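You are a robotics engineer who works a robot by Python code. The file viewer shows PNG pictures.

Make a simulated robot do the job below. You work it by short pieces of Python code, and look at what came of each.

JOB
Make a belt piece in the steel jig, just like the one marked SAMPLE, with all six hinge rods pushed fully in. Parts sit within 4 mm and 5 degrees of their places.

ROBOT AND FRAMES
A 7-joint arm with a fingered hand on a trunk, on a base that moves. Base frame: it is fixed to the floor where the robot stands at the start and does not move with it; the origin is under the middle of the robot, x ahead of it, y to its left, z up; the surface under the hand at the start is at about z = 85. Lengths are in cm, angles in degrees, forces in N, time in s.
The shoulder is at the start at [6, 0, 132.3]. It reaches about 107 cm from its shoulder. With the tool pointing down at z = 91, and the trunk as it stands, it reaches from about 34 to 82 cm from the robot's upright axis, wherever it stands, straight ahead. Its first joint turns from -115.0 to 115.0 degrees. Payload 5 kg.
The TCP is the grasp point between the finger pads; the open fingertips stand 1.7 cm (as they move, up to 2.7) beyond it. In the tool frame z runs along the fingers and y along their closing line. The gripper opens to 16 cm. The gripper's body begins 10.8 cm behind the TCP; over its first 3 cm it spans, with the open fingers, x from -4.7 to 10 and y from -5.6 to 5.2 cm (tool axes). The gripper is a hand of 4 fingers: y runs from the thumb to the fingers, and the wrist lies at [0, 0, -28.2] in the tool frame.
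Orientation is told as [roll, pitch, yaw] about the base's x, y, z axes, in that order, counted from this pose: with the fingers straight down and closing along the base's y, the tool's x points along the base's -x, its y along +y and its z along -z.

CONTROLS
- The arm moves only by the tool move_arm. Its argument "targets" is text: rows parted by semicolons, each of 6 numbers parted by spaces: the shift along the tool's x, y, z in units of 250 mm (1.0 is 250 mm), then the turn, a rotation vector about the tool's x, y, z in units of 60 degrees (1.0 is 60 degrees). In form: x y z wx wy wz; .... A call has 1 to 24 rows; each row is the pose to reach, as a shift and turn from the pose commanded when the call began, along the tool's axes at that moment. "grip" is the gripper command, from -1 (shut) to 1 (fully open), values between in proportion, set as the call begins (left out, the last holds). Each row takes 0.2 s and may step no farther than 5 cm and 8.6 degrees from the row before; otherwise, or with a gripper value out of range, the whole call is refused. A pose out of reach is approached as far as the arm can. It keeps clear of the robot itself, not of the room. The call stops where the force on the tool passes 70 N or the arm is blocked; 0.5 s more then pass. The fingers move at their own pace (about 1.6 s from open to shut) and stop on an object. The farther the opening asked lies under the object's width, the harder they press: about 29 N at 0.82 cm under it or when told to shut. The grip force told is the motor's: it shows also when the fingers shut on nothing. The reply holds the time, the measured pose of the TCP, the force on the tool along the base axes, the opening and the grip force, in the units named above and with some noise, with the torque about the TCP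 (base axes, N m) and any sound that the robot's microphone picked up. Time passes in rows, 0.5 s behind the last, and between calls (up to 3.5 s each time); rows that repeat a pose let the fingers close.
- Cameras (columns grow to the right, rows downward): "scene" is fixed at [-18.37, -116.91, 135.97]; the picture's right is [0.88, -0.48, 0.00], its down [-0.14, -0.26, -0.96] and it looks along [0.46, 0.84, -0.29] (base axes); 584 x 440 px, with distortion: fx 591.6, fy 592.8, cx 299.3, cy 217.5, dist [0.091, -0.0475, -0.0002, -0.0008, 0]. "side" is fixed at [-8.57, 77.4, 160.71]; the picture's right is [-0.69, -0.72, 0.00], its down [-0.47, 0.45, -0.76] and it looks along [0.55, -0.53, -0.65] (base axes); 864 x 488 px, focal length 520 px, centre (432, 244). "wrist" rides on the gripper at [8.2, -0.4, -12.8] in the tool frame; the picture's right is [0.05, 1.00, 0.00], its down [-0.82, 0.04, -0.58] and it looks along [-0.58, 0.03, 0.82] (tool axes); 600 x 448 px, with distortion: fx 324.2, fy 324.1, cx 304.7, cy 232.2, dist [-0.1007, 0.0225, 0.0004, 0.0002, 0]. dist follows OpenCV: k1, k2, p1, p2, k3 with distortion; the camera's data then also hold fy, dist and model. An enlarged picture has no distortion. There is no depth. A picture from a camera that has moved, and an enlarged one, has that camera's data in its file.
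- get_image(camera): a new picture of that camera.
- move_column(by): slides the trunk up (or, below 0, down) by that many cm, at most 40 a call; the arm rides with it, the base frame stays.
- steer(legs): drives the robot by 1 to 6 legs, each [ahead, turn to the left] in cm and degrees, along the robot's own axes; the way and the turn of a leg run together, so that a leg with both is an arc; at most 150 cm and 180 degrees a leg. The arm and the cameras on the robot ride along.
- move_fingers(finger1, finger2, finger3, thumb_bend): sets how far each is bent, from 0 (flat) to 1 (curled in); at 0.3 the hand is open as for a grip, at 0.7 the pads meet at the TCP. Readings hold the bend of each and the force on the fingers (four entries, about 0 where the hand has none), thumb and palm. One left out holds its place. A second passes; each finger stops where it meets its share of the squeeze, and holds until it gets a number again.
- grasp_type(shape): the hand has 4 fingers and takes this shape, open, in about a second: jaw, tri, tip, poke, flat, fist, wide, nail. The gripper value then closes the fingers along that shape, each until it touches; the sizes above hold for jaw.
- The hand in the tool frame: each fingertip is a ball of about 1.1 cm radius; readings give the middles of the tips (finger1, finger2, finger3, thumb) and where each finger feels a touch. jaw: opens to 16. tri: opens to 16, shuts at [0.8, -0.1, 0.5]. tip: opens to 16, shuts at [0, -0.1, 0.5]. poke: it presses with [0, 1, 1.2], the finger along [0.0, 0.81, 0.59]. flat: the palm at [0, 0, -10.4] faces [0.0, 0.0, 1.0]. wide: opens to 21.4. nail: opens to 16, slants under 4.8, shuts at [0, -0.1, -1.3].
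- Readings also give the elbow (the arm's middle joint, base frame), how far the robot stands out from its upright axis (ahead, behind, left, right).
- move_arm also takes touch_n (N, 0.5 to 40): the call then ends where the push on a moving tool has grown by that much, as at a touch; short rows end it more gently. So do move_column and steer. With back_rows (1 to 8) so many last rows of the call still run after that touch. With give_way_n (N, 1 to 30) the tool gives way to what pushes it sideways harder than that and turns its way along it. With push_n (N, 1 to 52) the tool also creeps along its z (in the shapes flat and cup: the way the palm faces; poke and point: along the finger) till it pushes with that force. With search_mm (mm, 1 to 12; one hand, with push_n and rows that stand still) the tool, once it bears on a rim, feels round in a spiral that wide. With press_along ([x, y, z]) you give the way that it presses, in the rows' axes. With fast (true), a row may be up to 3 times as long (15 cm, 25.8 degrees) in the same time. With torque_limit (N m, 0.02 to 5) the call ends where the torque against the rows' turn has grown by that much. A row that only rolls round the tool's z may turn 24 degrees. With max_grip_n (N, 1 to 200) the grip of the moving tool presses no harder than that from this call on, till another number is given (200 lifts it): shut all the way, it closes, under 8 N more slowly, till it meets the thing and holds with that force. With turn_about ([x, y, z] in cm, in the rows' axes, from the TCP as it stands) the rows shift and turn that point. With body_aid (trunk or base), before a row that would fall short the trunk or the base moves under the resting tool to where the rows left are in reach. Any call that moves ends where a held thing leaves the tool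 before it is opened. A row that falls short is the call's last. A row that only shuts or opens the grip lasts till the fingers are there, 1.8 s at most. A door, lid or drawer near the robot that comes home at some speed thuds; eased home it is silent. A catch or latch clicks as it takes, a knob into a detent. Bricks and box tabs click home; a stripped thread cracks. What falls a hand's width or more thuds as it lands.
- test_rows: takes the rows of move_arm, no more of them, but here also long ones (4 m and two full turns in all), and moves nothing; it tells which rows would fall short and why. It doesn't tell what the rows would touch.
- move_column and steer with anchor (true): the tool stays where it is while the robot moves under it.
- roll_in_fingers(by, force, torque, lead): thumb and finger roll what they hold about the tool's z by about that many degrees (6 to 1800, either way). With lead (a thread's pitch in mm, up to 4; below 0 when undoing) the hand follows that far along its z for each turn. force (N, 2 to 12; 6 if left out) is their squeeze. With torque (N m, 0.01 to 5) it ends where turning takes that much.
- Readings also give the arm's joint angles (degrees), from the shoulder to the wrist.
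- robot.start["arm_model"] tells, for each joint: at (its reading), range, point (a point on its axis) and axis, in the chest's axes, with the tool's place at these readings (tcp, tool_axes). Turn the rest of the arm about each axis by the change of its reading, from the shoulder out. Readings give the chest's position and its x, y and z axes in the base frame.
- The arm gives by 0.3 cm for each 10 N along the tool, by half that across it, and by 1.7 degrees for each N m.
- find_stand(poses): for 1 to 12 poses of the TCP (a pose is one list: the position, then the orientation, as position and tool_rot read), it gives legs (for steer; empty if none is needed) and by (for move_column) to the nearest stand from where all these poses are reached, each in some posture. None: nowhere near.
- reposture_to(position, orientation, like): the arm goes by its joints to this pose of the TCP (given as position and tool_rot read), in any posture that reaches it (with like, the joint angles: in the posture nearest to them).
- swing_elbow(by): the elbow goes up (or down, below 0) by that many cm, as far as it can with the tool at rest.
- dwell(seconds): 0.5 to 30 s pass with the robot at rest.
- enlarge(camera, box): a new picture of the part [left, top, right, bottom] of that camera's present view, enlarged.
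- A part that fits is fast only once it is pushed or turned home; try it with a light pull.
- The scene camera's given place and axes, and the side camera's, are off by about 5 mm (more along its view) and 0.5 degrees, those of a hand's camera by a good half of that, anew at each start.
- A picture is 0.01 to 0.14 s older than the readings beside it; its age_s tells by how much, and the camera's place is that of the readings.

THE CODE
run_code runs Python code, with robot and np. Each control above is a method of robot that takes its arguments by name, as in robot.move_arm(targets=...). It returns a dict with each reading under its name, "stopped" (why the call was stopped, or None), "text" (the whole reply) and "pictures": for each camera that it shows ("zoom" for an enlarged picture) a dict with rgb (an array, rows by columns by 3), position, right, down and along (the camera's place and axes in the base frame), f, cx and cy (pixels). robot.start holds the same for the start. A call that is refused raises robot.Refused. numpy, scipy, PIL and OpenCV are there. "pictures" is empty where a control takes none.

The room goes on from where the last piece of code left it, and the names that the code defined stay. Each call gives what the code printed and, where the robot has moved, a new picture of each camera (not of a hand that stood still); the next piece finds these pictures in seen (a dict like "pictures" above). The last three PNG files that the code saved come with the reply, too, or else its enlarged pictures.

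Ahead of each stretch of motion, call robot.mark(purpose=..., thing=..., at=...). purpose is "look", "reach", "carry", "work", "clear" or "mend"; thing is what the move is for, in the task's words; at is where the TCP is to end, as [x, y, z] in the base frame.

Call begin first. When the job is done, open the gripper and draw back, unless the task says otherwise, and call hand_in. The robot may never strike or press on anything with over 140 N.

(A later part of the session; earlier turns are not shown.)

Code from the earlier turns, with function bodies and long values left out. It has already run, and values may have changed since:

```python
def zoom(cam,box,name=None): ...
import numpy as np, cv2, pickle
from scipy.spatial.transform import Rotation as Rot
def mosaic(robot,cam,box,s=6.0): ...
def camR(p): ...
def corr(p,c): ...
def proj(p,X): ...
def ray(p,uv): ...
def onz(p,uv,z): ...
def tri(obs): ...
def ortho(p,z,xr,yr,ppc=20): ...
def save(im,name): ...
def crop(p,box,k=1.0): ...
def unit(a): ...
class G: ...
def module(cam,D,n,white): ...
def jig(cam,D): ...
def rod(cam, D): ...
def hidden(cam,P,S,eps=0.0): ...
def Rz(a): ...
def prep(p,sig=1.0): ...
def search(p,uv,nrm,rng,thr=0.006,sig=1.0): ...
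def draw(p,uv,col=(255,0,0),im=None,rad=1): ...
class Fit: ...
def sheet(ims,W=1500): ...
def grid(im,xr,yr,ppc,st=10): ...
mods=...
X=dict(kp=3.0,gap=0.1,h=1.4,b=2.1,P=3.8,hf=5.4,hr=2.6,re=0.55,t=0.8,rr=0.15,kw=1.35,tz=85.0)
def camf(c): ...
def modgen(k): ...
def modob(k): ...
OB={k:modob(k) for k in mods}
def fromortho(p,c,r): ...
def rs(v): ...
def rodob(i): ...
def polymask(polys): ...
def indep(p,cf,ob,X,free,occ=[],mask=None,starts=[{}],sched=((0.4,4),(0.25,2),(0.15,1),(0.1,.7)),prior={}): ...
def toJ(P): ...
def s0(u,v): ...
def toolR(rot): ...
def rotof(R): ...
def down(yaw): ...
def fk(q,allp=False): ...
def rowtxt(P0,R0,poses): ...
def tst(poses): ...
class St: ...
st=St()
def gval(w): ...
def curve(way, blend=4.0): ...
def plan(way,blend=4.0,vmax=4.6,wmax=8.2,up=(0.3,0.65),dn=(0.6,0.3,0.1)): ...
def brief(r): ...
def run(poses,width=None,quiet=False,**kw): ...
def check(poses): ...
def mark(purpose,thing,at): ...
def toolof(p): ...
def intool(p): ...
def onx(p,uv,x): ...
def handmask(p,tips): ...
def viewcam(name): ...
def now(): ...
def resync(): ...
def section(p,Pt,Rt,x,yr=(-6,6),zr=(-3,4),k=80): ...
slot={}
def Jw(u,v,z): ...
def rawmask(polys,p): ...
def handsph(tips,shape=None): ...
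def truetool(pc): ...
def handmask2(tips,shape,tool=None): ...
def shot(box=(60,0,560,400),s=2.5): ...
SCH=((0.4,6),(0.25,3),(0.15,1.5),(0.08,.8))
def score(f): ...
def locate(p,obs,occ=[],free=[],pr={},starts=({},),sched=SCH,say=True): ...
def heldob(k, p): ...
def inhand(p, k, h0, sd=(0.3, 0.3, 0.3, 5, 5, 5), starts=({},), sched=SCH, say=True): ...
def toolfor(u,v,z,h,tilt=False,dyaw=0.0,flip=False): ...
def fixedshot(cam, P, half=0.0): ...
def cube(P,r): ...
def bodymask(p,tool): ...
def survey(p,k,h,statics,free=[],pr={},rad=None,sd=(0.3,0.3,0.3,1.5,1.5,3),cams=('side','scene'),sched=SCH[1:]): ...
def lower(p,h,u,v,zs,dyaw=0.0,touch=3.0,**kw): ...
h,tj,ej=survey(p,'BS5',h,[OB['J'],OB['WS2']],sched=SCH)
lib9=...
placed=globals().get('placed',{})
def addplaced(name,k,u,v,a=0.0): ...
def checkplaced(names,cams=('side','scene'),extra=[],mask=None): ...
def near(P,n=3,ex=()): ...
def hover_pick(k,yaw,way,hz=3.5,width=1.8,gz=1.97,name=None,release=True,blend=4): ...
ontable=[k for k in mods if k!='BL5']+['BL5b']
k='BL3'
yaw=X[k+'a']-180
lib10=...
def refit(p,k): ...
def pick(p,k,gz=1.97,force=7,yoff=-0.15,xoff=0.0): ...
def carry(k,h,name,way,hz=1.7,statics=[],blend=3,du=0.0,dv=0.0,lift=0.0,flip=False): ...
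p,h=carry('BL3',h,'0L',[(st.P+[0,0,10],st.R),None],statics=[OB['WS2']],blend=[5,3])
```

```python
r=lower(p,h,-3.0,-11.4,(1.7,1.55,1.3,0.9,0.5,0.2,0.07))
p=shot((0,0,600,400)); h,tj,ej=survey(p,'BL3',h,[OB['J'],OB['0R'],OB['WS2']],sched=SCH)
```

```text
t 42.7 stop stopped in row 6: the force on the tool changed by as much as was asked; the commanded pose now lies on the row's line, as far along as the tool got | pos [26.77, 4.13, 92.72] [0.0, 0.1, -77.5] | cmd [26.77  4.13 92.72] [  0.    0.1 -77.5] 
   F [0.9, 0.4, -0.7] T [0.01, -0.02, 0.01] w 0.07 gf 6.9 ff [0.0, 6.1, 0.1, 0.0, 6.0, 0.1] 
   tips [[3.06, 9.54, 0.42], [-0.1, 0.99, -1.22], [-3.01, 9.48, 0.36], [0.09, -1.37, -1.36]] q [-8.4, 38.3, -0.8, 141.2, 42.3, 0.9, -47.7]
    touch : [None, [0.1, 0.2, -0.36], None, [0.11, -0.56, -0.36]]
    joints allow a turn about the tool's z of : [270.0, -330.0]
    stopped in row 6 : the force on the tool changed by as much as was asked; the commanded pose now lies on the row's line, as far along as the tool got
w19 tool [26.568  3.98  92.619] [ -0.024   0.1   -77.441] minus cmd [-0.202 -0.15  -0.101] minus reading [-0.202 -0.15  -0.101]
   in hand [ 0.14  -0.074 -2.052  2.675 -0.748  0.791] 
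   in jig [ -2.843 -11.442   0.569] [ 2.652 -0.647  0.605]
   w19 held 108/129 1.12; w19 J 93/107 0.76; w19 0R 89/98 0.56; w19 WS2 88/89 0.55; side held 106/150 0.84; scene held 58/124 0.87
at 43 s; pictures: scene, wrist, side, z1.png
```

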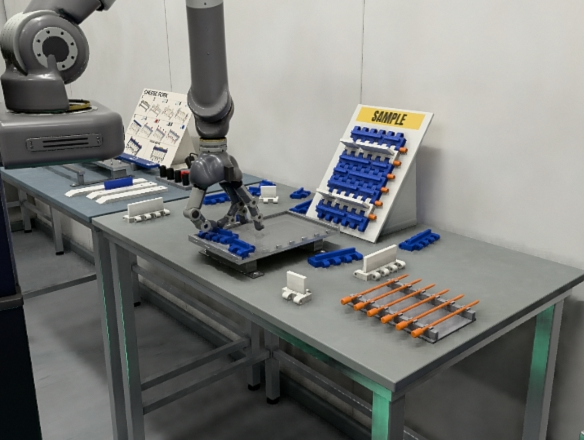

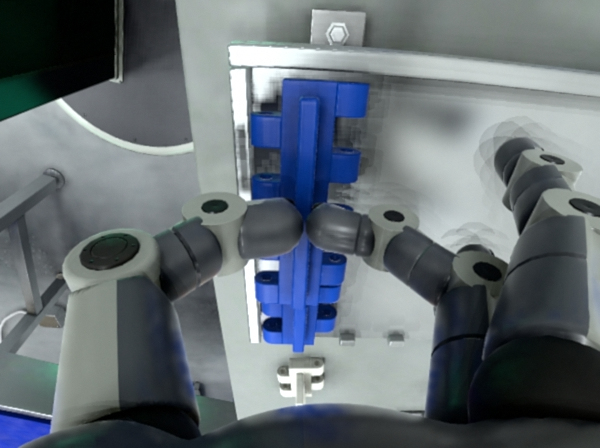

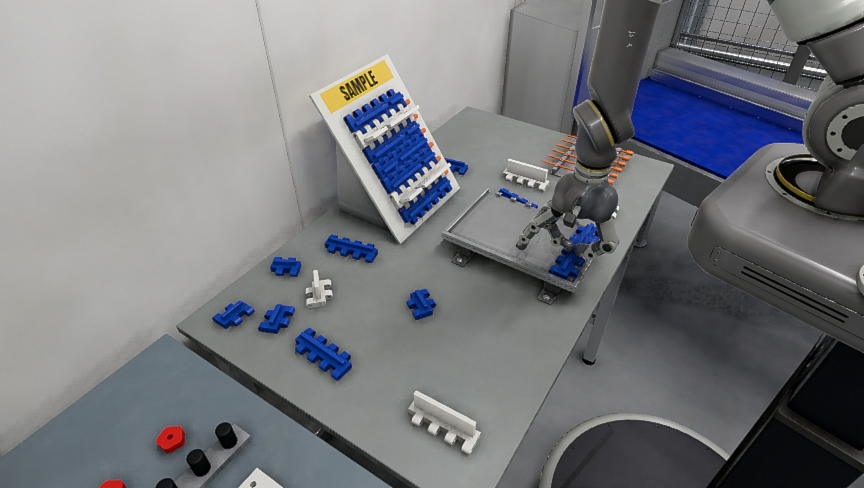

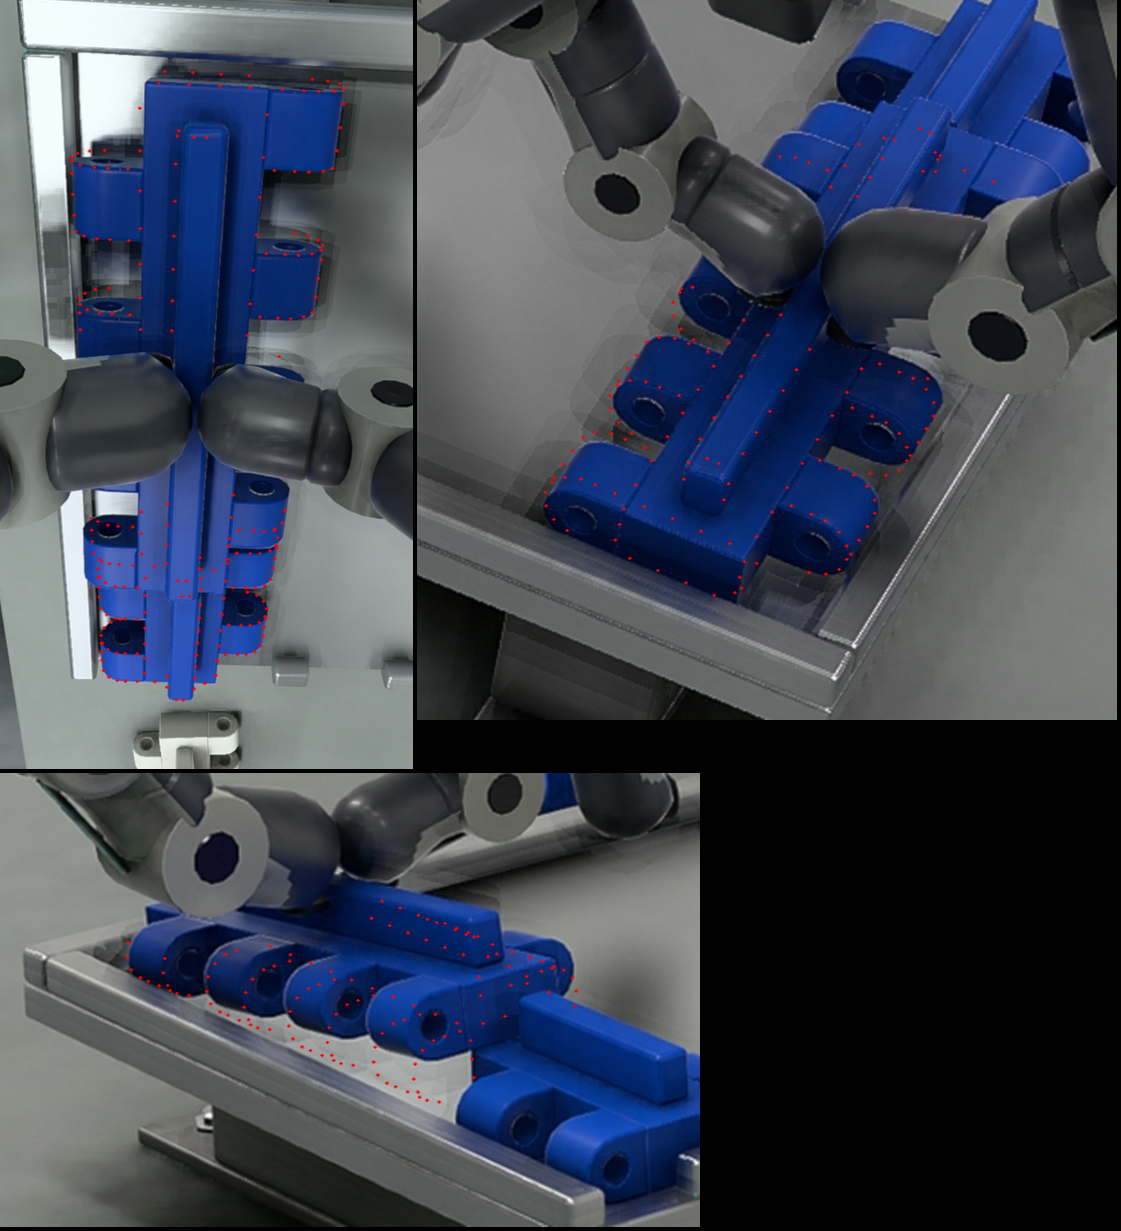

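```python
h=inhand(p,'BL3',[0.25,-0.05,-2.0,2.5,-6,0],sd=(0.3,0.2,0.15,2,3,2),starts=({},{4:1.5},{4:-1.5,0:0.1}))
h,tj,ej=survey(p,'BL3',h,[OB['J'],OB['0R'],OB['WS2']],free=['0Ru','0Rv','0Ra'],pr={'0Ru':(6,0.2),'0Rv':(-11.35,0.2),'0Ra':(0,1)},sched=SCH[1:])
print([X['0R'+s] for s in 'uva'])
Rm=Rot.from_euler('xyz',ej,degrees=True).as_matrix()
for c in [(5.95,1.12,0),(5.95,-2.2,0.1),(-5.95,2.2,0.1),(-5.95,-1.12,0),(-5.95,0,0.8)]: print(c,tj+Rm@c)
```

```text
w19 in hand [ 0.327 -0.121 -1.881  0.639 -7.009  0.005] sd [0.03  0.016 0.051 0.499 0.482 0.128] 141 / 141 0.66 px
w19 tool [26.549  3.994 92.623] [ -0.019   0.096 -77.423] minus cmd [-0.221 -0.136 -0.097] minus reading [-0.221 -0.136 -0.097]
   in hand [ 0.293 -0.144 -1.796  0.276 -6.754  0.012] 
   in jig [ -2.708 -11.527   0.83 ] [ 0.257 -6.658 -0.154]
   w19 held 140/140 0.58; w19 J 91/104 0.83; w19 0R 82/82 0.62; w19 WS2 88/89 0.62; side held 141/142 0.47; side 0R 15/15 0.91; scene held 117/121 0.57; scene 0R 90/92 1.05
[np.float64(5.977294633990014), np.float64(-11.362576321371463), np.float64(-0.011972484898172538)]
(5.95, 1.12, 0) [  3.204 -10.423   1.525]
(5.95, -2.2, 0.1) [  3.185 -13.743   1.609]
(-5.95, 2.2, 0.1) [-8.625 -9.312  0.249]
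(-5.95, -1.12, 0) [ -8.62  -12.631   0.135]
(-5.95, 0, 0.8) [ -8.711 -11.515   0.935]
at 43 s; pictures: z1.png
```

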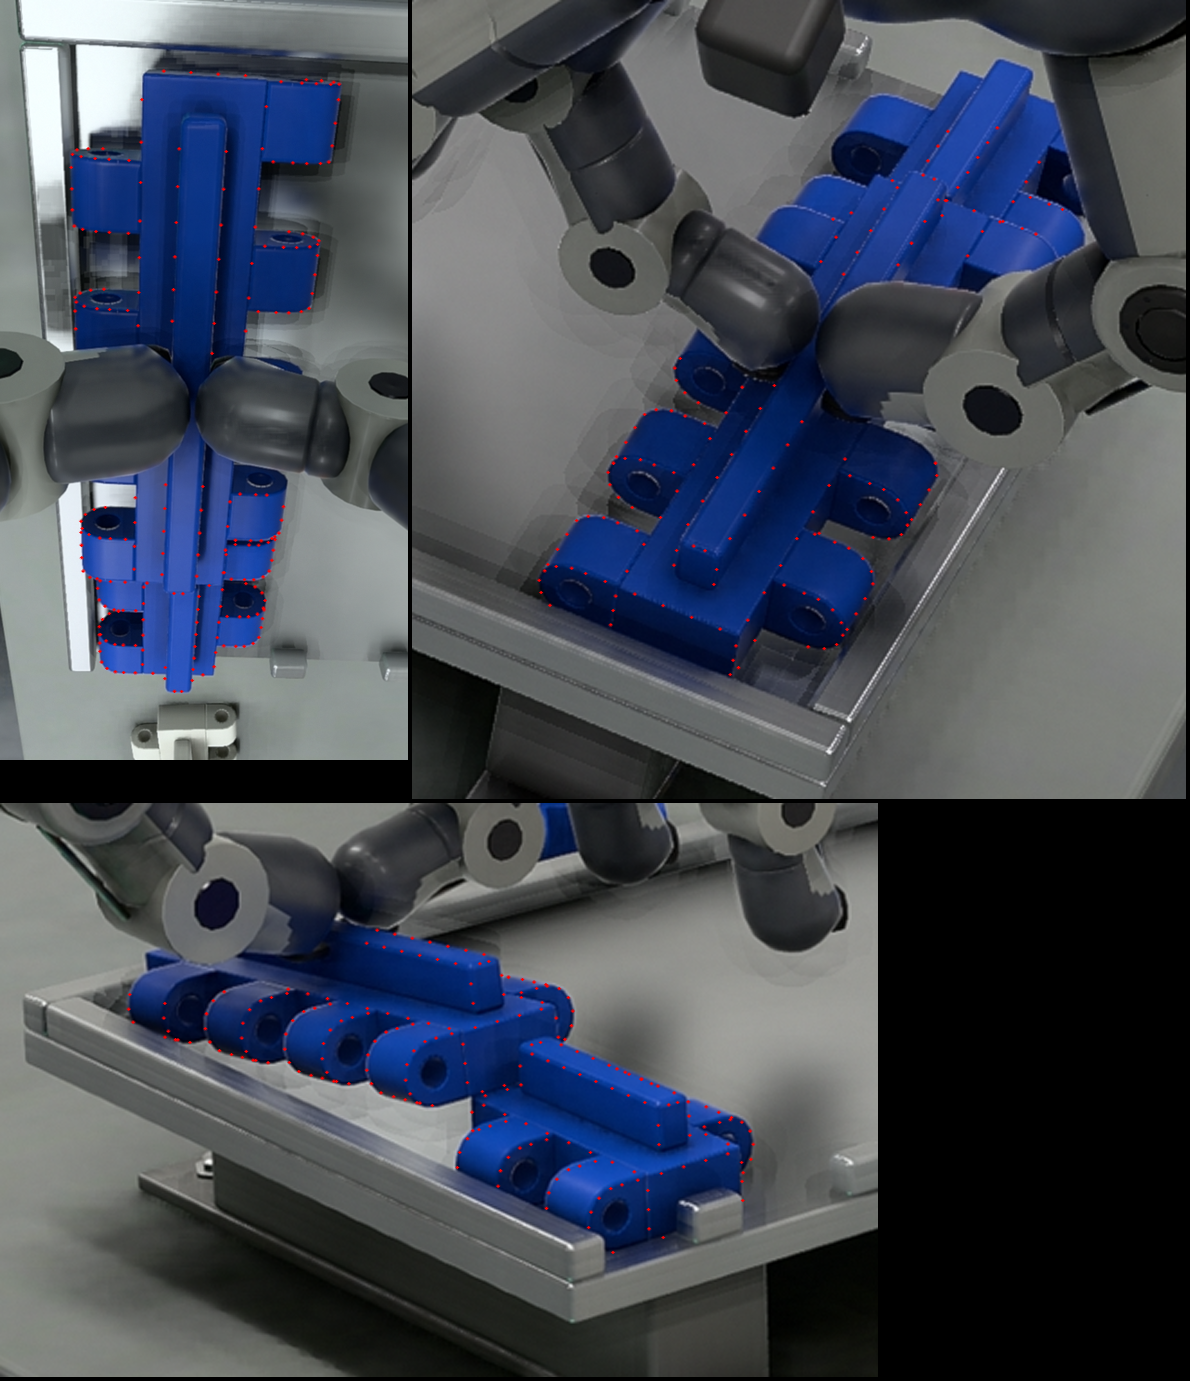

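```python
def jmove(steps,touch=None,dyaw=0.0,**kw):
    RJ=Rz(X['Ja'])
    if touch: kw['touch_n']=touch
    return run([(st.P+RJ@np.array(s,float),Rz(dyaw)@st.R) for s in steps],**kw)
st.P,st.R=p['tool']
mark('mend',st.thing,st.P+[0,0,-0.8])
jmove([(-0.2,0.08,0),(-0.32,0.13,0),(-0.32,0.13,-0.08),(-0.3,0.13,-0.25),(-0.24,0.13,-0.45),(-0.16,0.13,-0.65),(-0.1,0.13,-0.8)],touch=4,dyaw=0.15)
p=shot((0,0,600,400)); h=inhand(p,'BL3',[0.15,-0.14,-1.8,0,-2,0],sd=(0.3,0.2,0.15,2,4,2),starts=({},{4:2},{4:-3,0:0.1}))
h,tj,ej=survey(p,'BL3',h,[OB['J'],OB['0R'],OB['WS2']],free=['0Ru','0Rv','0Ra'],pr={'0Ru':(6,0.2),'0Rv':(-11.35,0.2),'0Ra':(0,1)},sched=SCH)
print([X['0R'+s] for s in 'uva'])
```

```text
t 45.0 stop stopped in row 7: the force on the tool changed by as much as was asked; the commanded pose now lies on the row's line, as far along as the tool got | pos [26.91, 4.28, 91.98] [0.0, 0.2, -77.5] | cmd [26.91  4.28 91.98] [  0.    0.2 -77.5] 
   F [-0.1, -0.4, 0.3] T [0.0, 0.04, -0.01] w 0.08 gf 7.4 ff [0.1, 6.5, 0.0, 0.0, 6.9, 0.0] 
   tips [[3.06, 9.54, 0.42], [-0.1, 0.99, -1.22], [-3.01, 9.48, 0.36], [0.09, -1.37, -1.36]] q [-7.4, 39.7, 0.5, 140.7, 42.5, -0.5, -47.2]
    touch : [None, [-0.05, 0.25, -0.34], None, [-0.04, -0.54, -0.18]]
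    joints allow a turn about the tool's z of : [340.0, -260.0]
    stopped in row 7 : the force on the tool changed by as much as was asked; the commanded pose now lies on the row's line, as far along as the tool got
w20 in hand [ 0.041 -0.16  -1.839 -0.188 -0.125 -0.136] sd [0.027 0.016 0.045 0.483 0.359 0.142] 134 / 134 0.61 px
w20 tool [26.593  4.171 91.938] [  0.009   0.166 -77.406] minus cmd [-0.317 -0.109 -0.042] minus reading [-0.317 -0.109 -0.042]
   in hand [ 0.062 -0.161 -1.874 -0.279 -0.284 -0.078] 
   in jig [ -3.103 -11.461   0.067] [-0.271 -0.118 -0.229]
   w20 held 134/134 0.64; w20 J 94/108 0.82; w20 0R 107/107 0.55; w20 WS2 71/71 0.69; side held 137/138 0.49; side 0R 25/25 0.89; scene held 84/86 0.53; scene 0R 85/92 1.23
[np.float64(6.006013963367025), np.float64(-11.368493281398942), np.float64(0.01981981454278502)]
at 45 s; pictures: scene, wrist, side, z1.png
```

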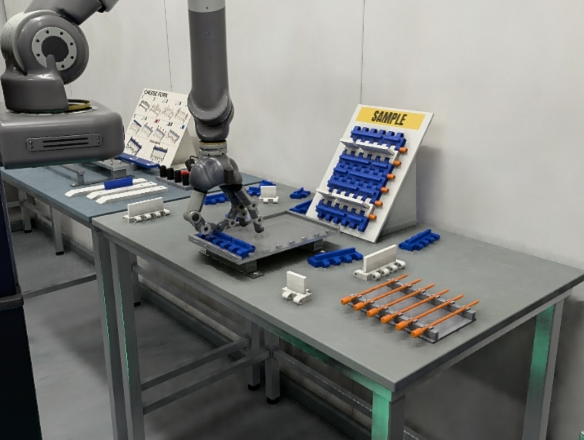

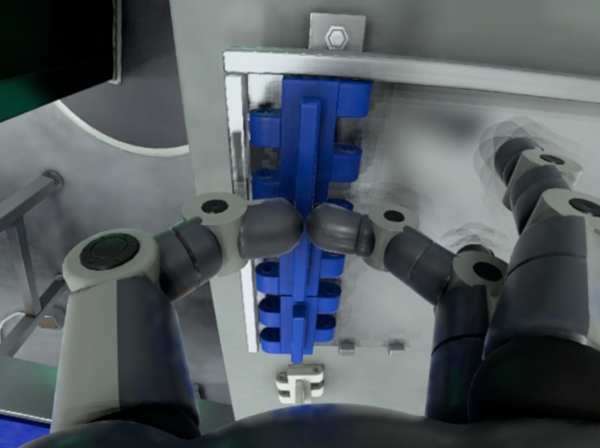

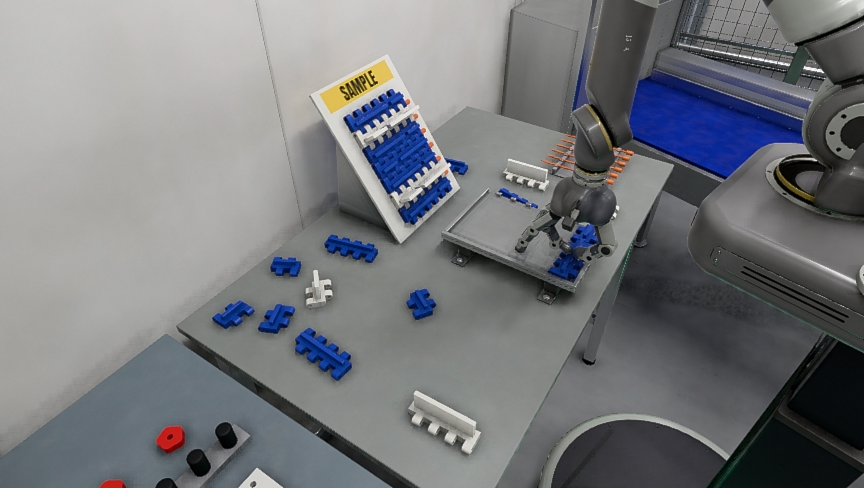

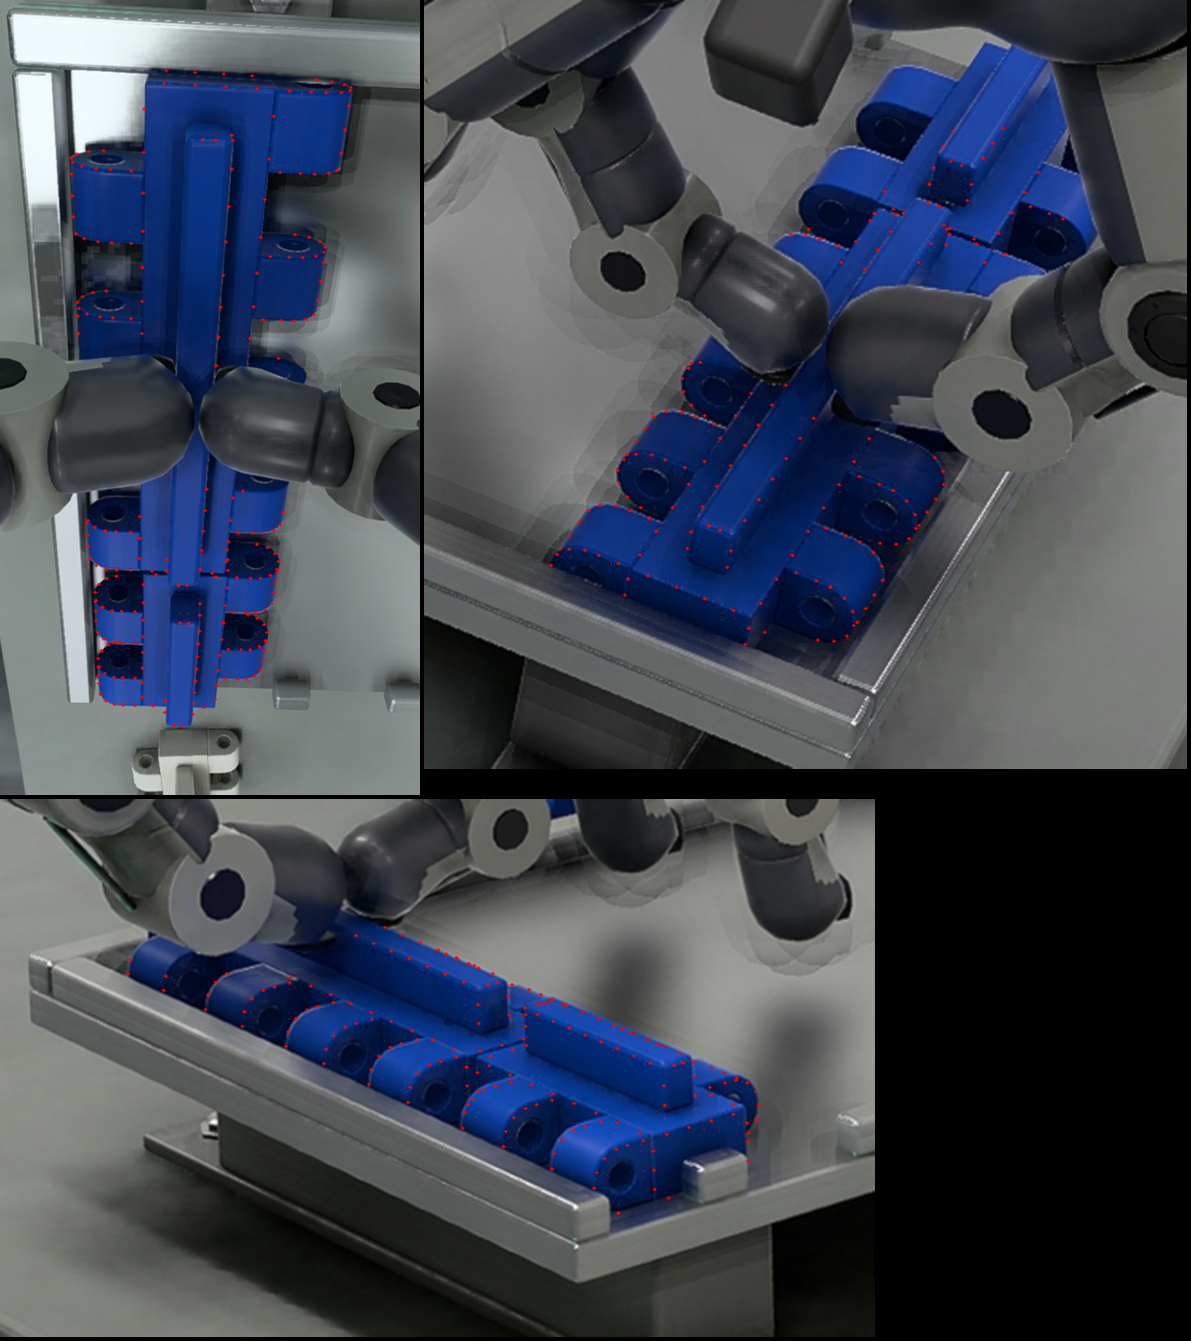

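```python
X['fz']=0.06
def addplaced(name,k,u,v,a=0.0):
    X[name+'u'],X[name+'v'],X[name+'a']=float(u),float(v),float(a); placed[name]=k
    def pose(X):
        RJ=Rz(X['Ja']); return Rz(X['Ja']+X[name+'a']),np.array([X['Jx'],X['Jy'],X['Jz']])+RJ@[X[name+'u'],X[name+'v'],X['fz']]
    OB[name]=(OB[k][0],pose,name)
    if k in ontable: ontable.remove(k)
addplaced('0R','BS5',X['0Ru'],X['0Rv'],X['0Ra'])
st.P,st.R=p['tool']; mark('carry',st.thing,st.P)
jmove([(0.1,0.07,0)]*2,dyaw=0.22)
p=shot((0,0,600,400))
h,tj,ej=survey(p,'BL3',h,[OB['J'],OB['0R'],OB['WS2']],free=['0Ru','0Rv','0Ra'],pr={'0Ru':(6,0.2),'0Rv':(-11.35,0.2),'0Ra':(0,1)},sched=SCH)
print([X['0R'+s] for s in 'uva'])
```

```text
t 45.5 stop None | pos [26.78, 4.08, 91.93] [-0.2, 0.2, -77.0] | cmd [26.68  4.09 91.94] [  0.01   0.17 -77.19] 
   F [-0.5, -0.9, 0.5] T [-0.02, -0.02, -0.01] w 0.07 gf 7.6 ff [0.1, 6.6, 0.0, 0.1, 6.4, 0.1] 
   tips [[3.06, 9.54, 0.42], [-0.1, 0.99, -1.22], [-3.01, 9.48, 0.36], [0.09, -1.37, -1.36]] q [-7.1, 39.6, 0.6, 140.8, 42.2, -0.6, -47.5]
    touch : [None, [0.01, 0.18, -0.31], None, [-0.13, -0.66, -0.18]]
    joints allow a turn about the tool's z of : [340.0, -260.0]
w21 tool [26.574  4.092 91.934] [ -0.068   0.158 -76.895] minus cmd [-0.109  0.003 -0.003] minus reading [-0.206  0.012  0.004]
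   in hand [ 0.059 -0.156 -1.875 -0.258 -0.304 -0.103] 
   in jig [ -3.033 -11.494   0.062] [-0.326 -0.146  0.257]
   w21 held 134/134 0.56; w21 J 92/106 0.59; w21 0R 106/106 0.57; w21 WS2 75/76 0.55; side held 135/137 0.50; side 0R 25/25 0.54; scene held 76/77 0.69; scene 0R 91/92 0.47
[np.float64(5.975559084013556), np.float64(-11.379655372732543), np.float64(0.06148994445298794)]
at 46 s; pictures: scene, wrist, side, z1.png
```

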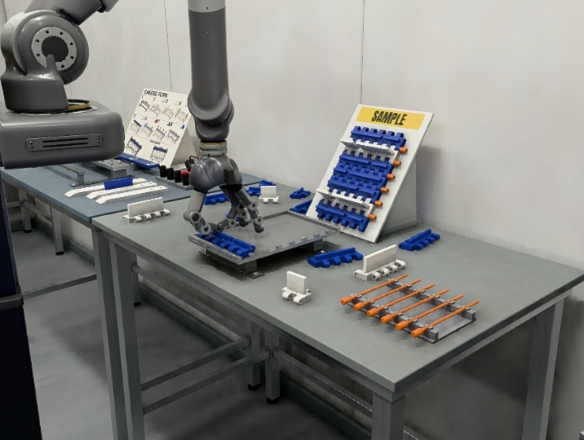

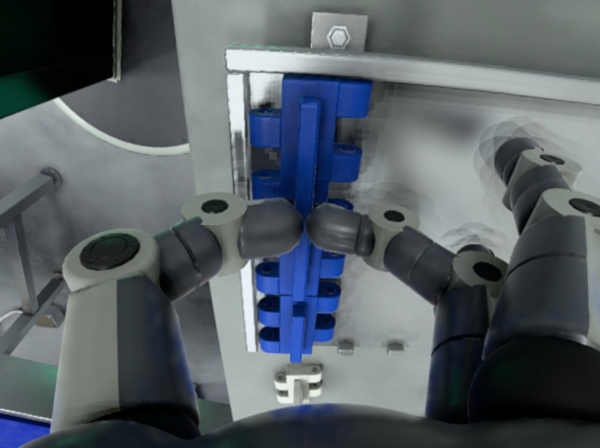

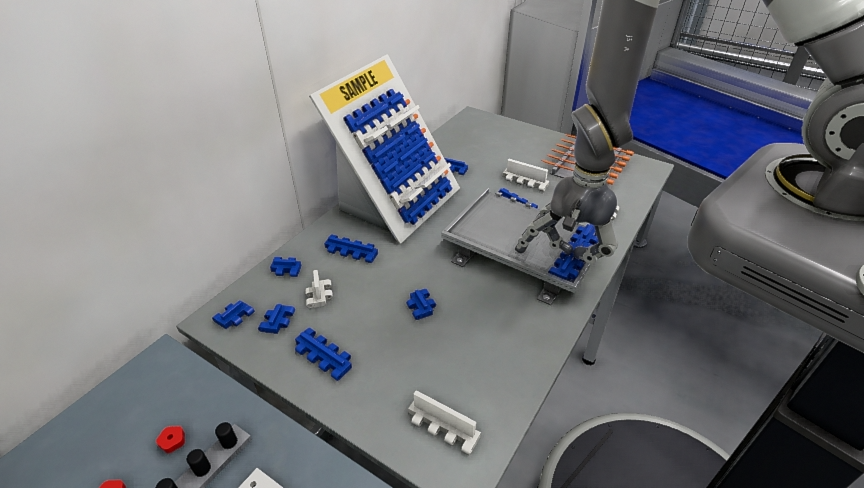

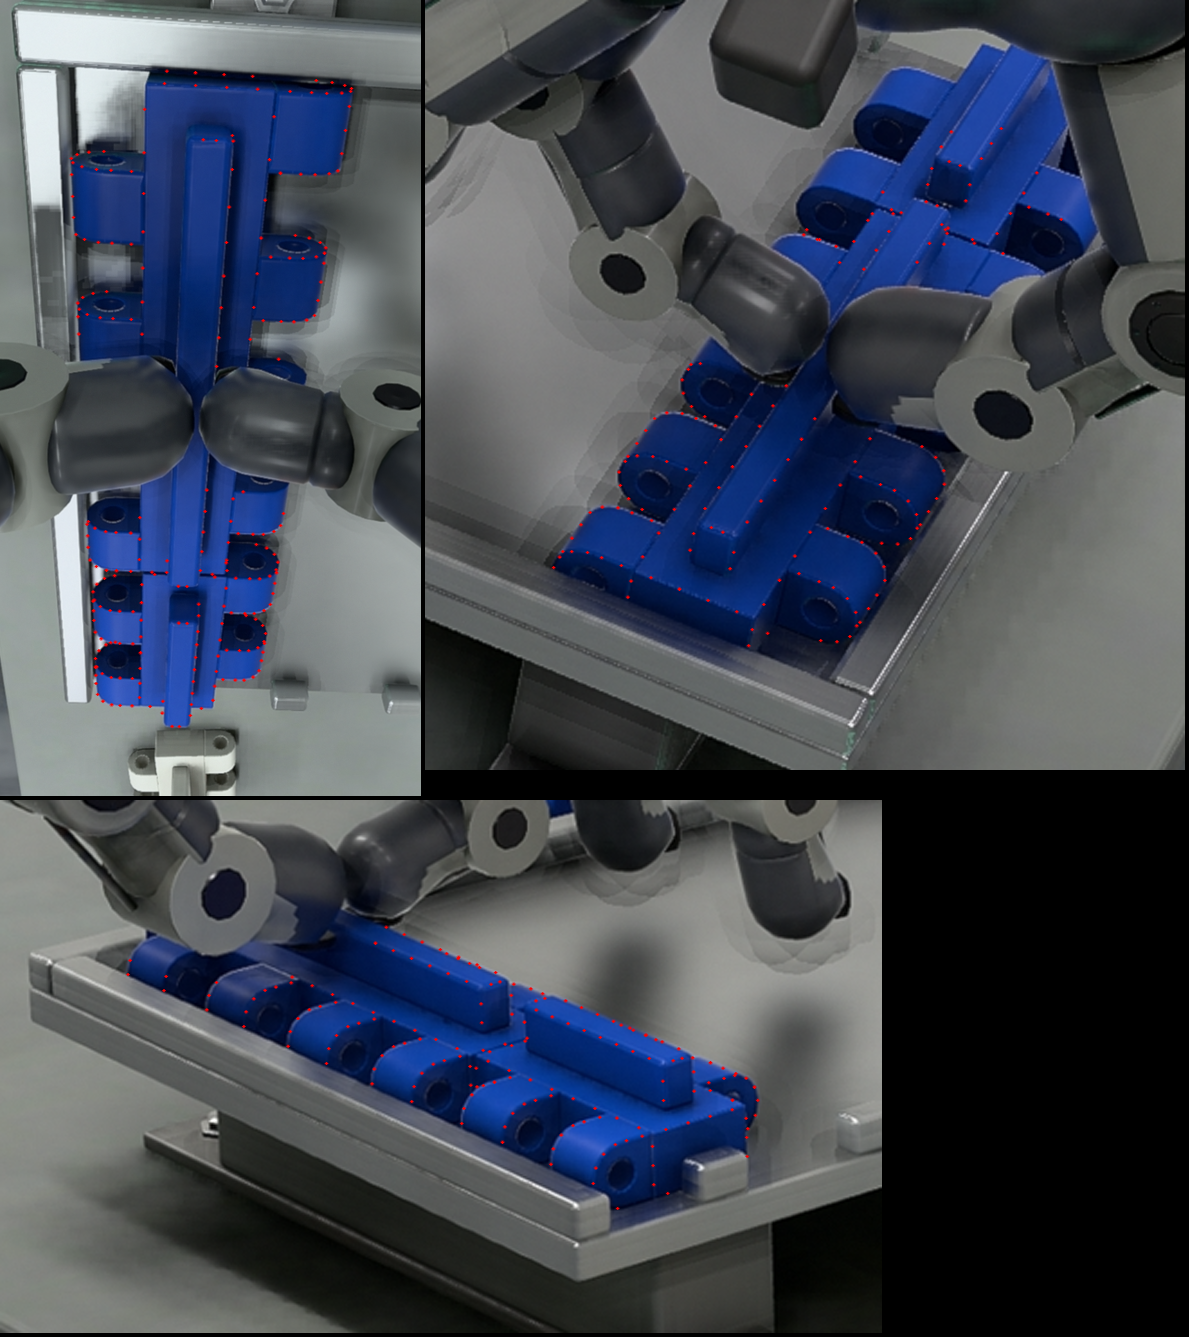

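```python
st.P,st.R=p['tool']; addplaced('0L','BL3',tj[0],tj[1],ej[2])
k='BS4'; yaw=X[k+'a']
p=hover_pick(k,yaw,[(st.P+[0,0,5],st.R),(np.array([X[k+'x'],X[k+'y'],97]),down(yaw))],name='short blue module')
if p is not None: checkplaced(['0R','0L'])
```

```text
15 rows: every row is in reach
t 50.4 stop None | pos [42.39, 30.63, 90.74] [0.1, 0.0, -20.2] | cmd [42.11 30.63 90.53] [ -0.     0.   -19.92] 
   F [-0.3, -0.5, -0.5] T [-0.02, 0.02, -0.02] w 1.76 gf 0.1 ff [0.0, 0.1, 0.1, 0.1, 0.0, 0.0] 
   tips [[3.04, 12.45, -1.53], [0.04, 1.9, -1.19], [-3.0, 12.25, -1.17], [0.04, -2.19, -1.34]] q [-39.8, 54.8, -8.3, 97.6, 6.1, 33.0, -56.2]
    joints allow a turn about the tool's z of : [280.0, -160.0]
w22 tool [42.394 30.59  90.576] [  0.234   0.02  -20.18 ] | minus cmd [ 0.28  -0.035  0.05 ] [ 0.234  0.02  -0.263] | minus reading [ 0.004 -0.04  -0.164]
   BS4 110/110 0.42
  placed 0R du -0.042 dv 0.032 yaw 0.04 ['118/118 0.48', '89/92 0.47']
  placed 0L du 0.001 dv -0.105 yaw 0.26 ['222/223 0.43', '127/130 0.61']
at 50 s; pictures: scene, wrist, side, z1.png, z2.png
```

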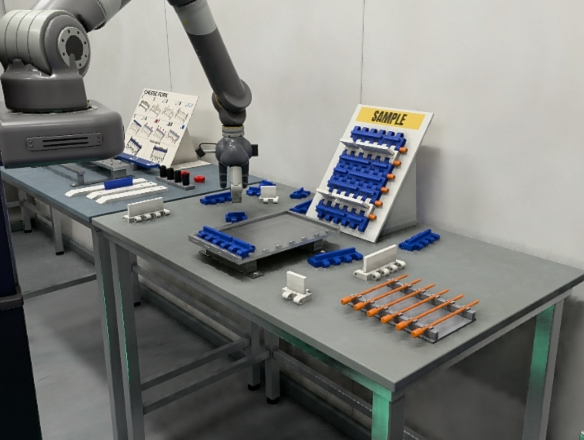

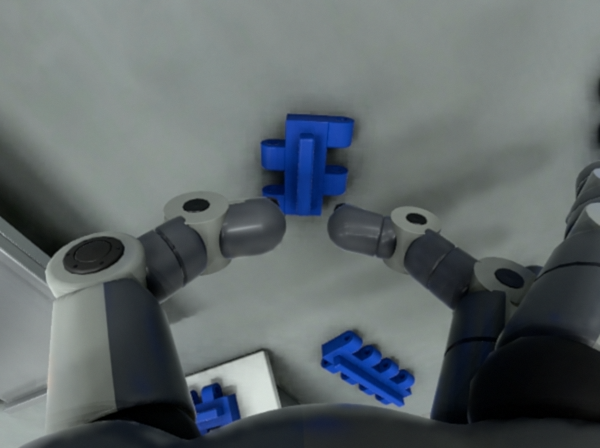

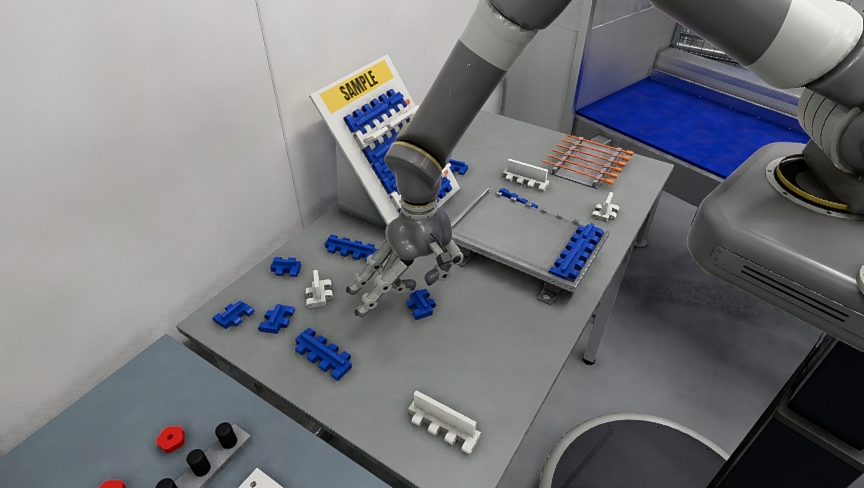

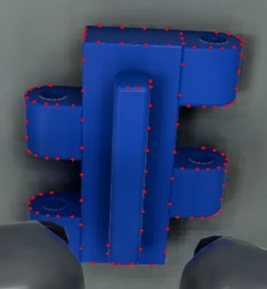

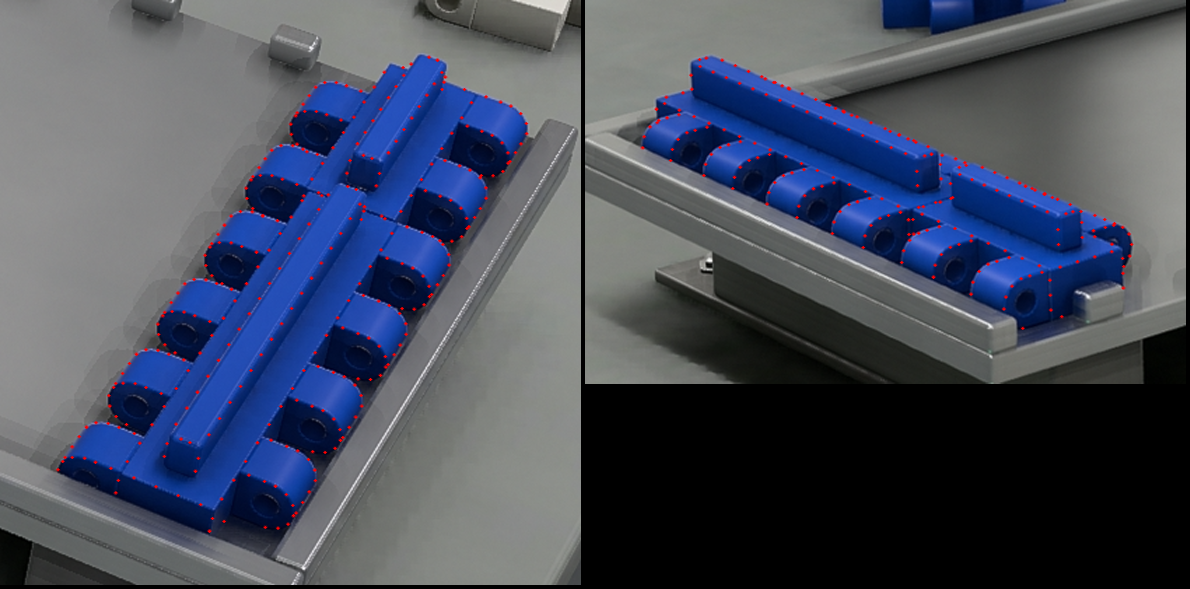

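```python
def held_ok():
    t=st.r.get('touch'); f=st.r['finger forces']
    return t is not None and t[1] is not None and t[3] is not None and f[1]>3 and f[4]>3 and t[1][2]>-0.45 and t[3][2]>-0.45
p['obs']=[OB[k] for k in ontable]
h=pick(p,'BS4')
if held_ok() and -2.12<h[2]<-1.85:
    p,h=carry('BS4',h,'2R',[(st.P+[0,0,10],st.R),None],statics=[OB['WS2']],blend=[5,3],hz=1.2)
```

```text
w22 tool [42.413 30.579 90.567] [  0.224   0.031 -20.147] | minus cmd [ 0.298 -0.046  0.042] [ 0.224  0.031 -0.23 ] | minus reading [ 0.023 -0.051 -0.173]
   BS4 110/110 0.33; BL1 177/183 0.48
t 53.4 stop None | pos [42.29, 30.73, 86.96] [-0.2, 0.1, -19.7] | cmd [42.18 30.76 87.03] [  0.     0.   -19.75] 
   F [-0.5, 0.2, 0.8] T [0.0, 0.03, 0.02] w 0.02 gf 6.6 ff [0.1, 6.5, 0.1, 0.1, 6.2, 0.1] 
   tips [[3.02, 11.55, -0.71], [-0.01, 1.06, -0.99], [-2.99, 11.18, -0.4], [-0.03, -1.4, -1.24]] q [-40.4, 59.4, -8.5, 95.1, 8.1, 31.2, -56.9]
    mean force : [0.11, 0.07, 0.6]
    touch : [None, [0.0, 0.19, -0.26], None, [-0.01, -0.59, -0.16]]
    joints allow a turn about the tool's z of : [280.0, -160.0]
w23 in hand [-0.032 -0.134 -1.941  0.487 -0.101 -0.021] sd [0.035 0.026 0.055 0.725 0.63  0.405] 59 / 59 0.76 px
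17 rows: every row is in reach
t 57.1 stop None | pos [36.13, -3.09, 93.35] [0.2, -0.2, -77.0] | cmd [36.07 -3.11 93.14] [  0.     0.   -77.23] 
   F [-0.6, 0.0, 0.2] T [0.03, 0.0, -0.02] w 0.02 gf 7.2 ff [0.0, 6.7, 0.1, 0.1, 6.4, 0.0] 
   tips [[2.95, 9.54, 0.54], [0.01, 0.93, -1.07], [-3.03, 10.25, 0.23], [-0.03, -1.4, -1.24]] q [-8.2, 41.6, -13.1, 126.9, 31.2, 17.1, -53.8]
    touch : [None, [0.03, 0.23, -0.21], None, [-0.01, -0.71, -0.23]]
    joints allow a turn about the tool's z of : [270.0, -200.0]
w24 tool [36.006 -3.268 93.207] [  0.191  -0.162 -77.026] | minus cmd [-0.06  -0.158  0.069] [ 0.191 -0.162  0.207] | minus reading [-0.124 -0.178 -0.143]
   J 24/27 2.71; 0R 90/90 1.10; 0L 94/98 0.86; WS2 116/125 0.44
w24 in hand [-0.035 -0.115 -1.936  1.023 -0.096 -0.075] sd [0.044 0.034 0.064 0.854 0.841 0.584] 63 / 63 0.68 px
w24 tool [35.99 -3.27 93.21] [  0.191  -0.151 -76.995] minus cmd [-0.076 -0.16   0.072] minus reading [-0.14 -0.18 -0.14]
   in hand [-0.057 -0.12  -1.913  1.071  0.119 -0.12 ] 
   in jig [ 6.12 -3.89  1.3 ] [ 1.263 -0.032  0.14 ]
   w24 held 63/63 0.63; w24 J 27/28 2.52; w24 0R 90/90 0.92; w24 0L 98/98 0.68; w24 WS2 116/125 0.50; side held 75/76 0.52; scene held 77/77 0.51
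at 57 s; pictures: scene, wrist, side, z1.png
```

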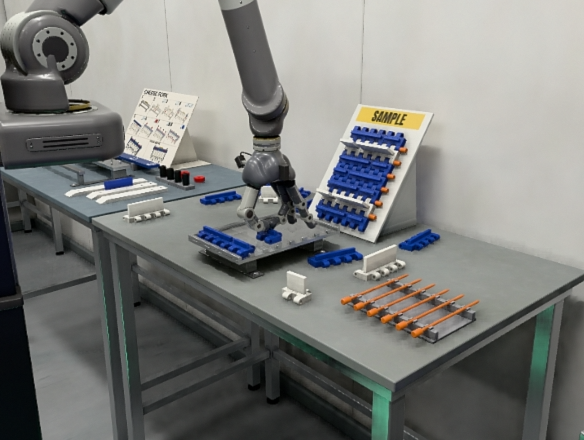

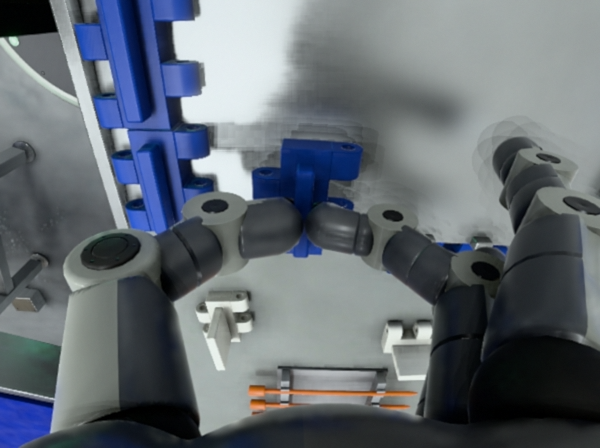

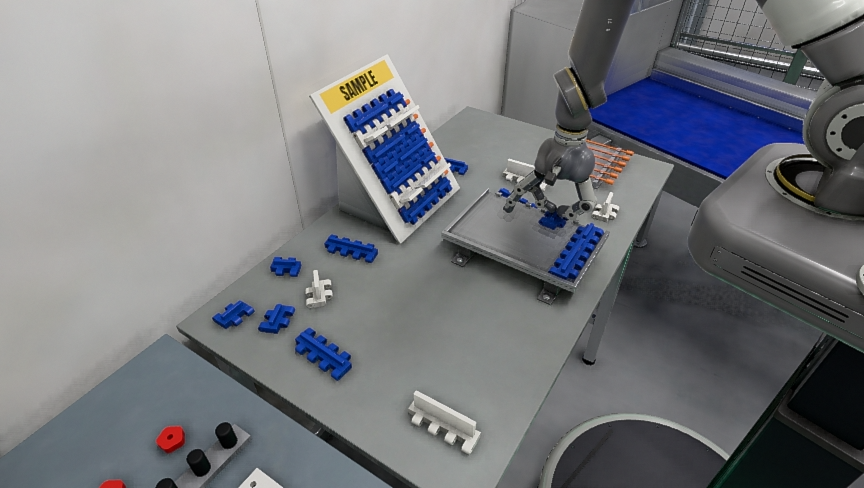

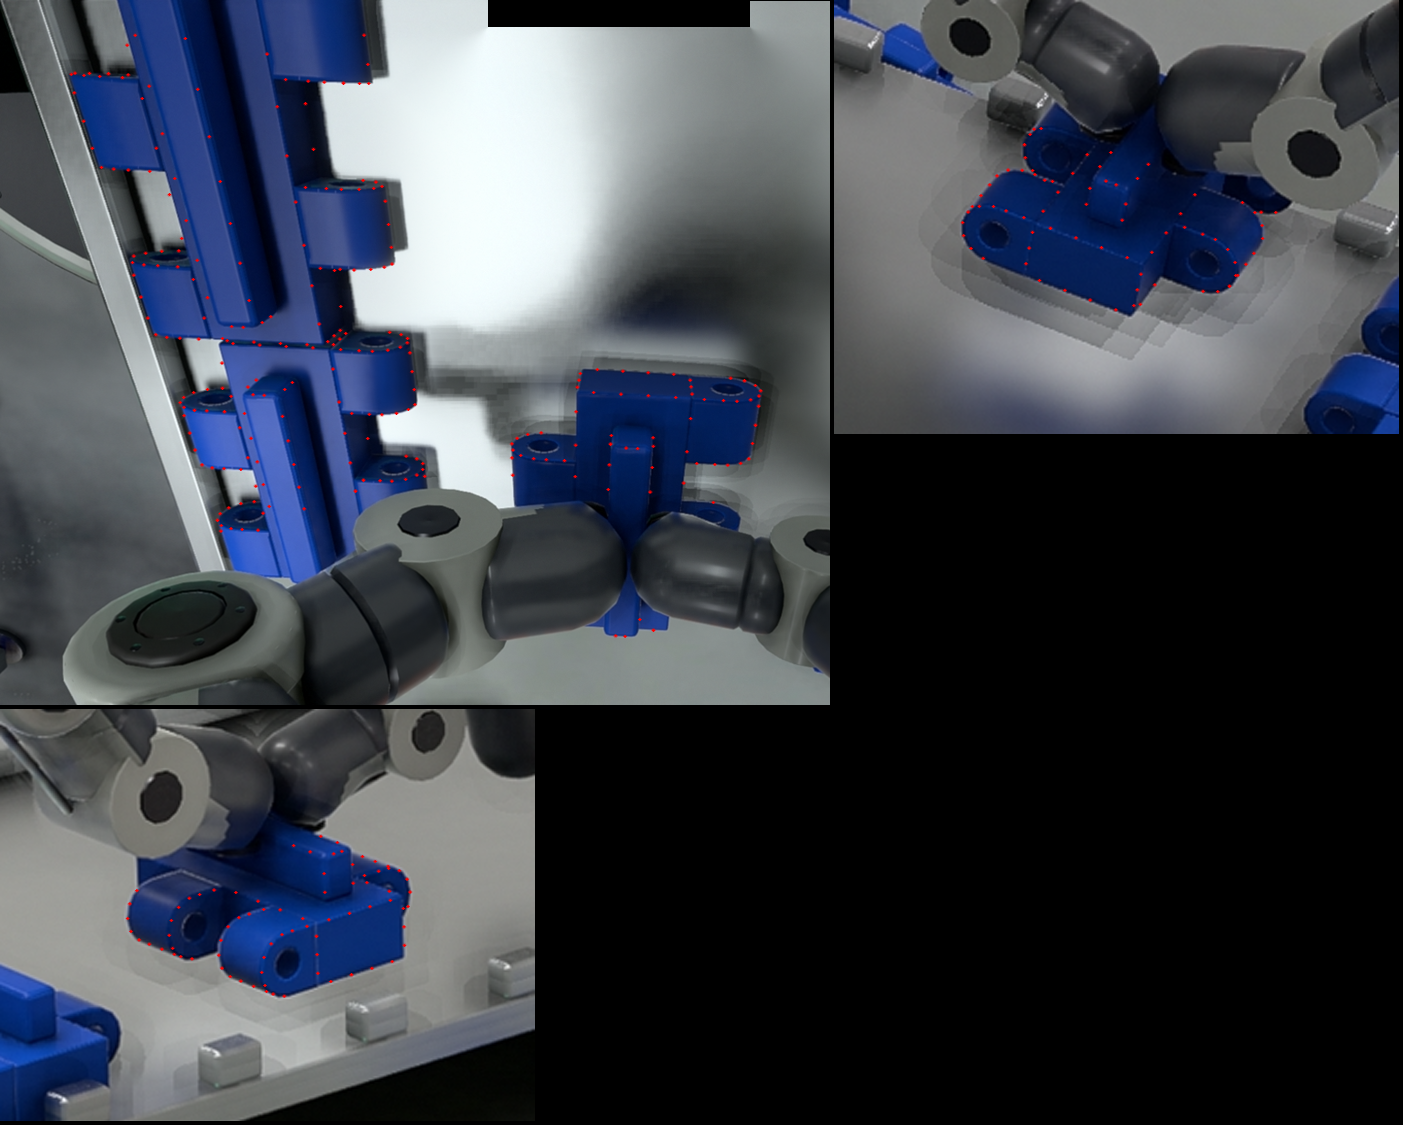

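```python
def lowerpath(p,pts,dyaw=0.0,touch=3.0,**kw):
    st.P,st.R=p['tool']
    R,t=heldob('BS5',p)[1](X); cur=np.degrees(np.arctan2(R[1,0],R[0,0])); da=(X['Ja']+dyaw-cur+90)%180-90
    Rg=Rz(da)@st.R; off=Rz(da)@(t-st.P)
    if touch: kw['touch_n']=touch
    return run([(Jw(u,v,z)-off,Rg) for u,v,z in pts],**kw)
def look(k,h,free=[],statics=[],sd=(0.3,0.2,0.15,2,3,2)):
    p=shot((0,0,600,400)); h=inhand(p,k,h,sd=sd,starts=({},{4:4,0:-0.15},{4:-4,0:0.15}),say=False)
    fr=[n+s for n in free for s in 'uva']; pr={q:(X[q],0.1 if q[-1]!='a' else 0.7) for q in fr}
    h,tj,ej=survey(p,k,h,[OB['J']]+[OB[n] for n in placed]+statics,free=fr,pr=pr,sched=SCH)
    for n in free: print('   ',n,'du %.3f dv %.3f yaw %.2f'%(X[n+'u']-slot[n][0],X[n+'v']-slot[n][1],X[n+'a']))
    return p,h,tj,ej
lowerpath(p,[(5.9,-3.8,1.15),(5.9,-3.8,0.85),(5.93,-3.8,0.55),(5.98,-3.8,0.25),(5.98,-3.8,0.09),(5.98,-3.8,0.06)])
p,h,tj,ej=look('BS4',h,statics=[OB['WS2'],OB['WL2']])
```

```text
t 58.5 stop None | pos [36.37, -2.92, 92.19] [0.2, -0.2, -77.0] | cmd [36.05 -3.11 91.97] [  0.19  -0.15 -77.14] 
   F [-0.3, 0.0, 2.3] T [0.02, 0.02, 0.0] w 0.02 gf 7.0 ff [0.0, 6.9, 0.1, 0.0, 7.3, 0.1] 
   tips [[2.95, 9.54, 0.54], [0.04, 0.99, -1.12], [-3.03, 10.25, 0.23], [-0.03, -1.4, -1.24]] q [-7.2, 43.4, -11.7, 126.2, 32.1, 15.5, -53.7]
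    touch : [None, [-0.05, 0.22, -0.24], None, [0.0, -0.64, -0.16]]
    joints allow a turn about the tool's z of : [270.0, -200.0]
w25 tool [36.118 -2.994 92.002] [  0.183  -0.181 -76.986] minus cmd [0.071 0.12  0.032] minus reading [-0.252 -0.074 -0.188]
   in hand [-0.041 -0.162 -1.918  0.35  -0.261 -0.267] 
   in jig [ 5.896 -3.746  0.087] [ 0.534 -0.441  0.001]
   w25 held 64/64 0.59; w25 J 21/25 2.51; w25 0R 70/70 0.98; w25 0L 100/100 0.73; w25 WS2 108/116 0.62; w25 WL2 64/73 0.48; side held 77/80 0.54; scene held 73/76 0.73
at 59 s; pictures: scene, wrist, side, z1.png
```

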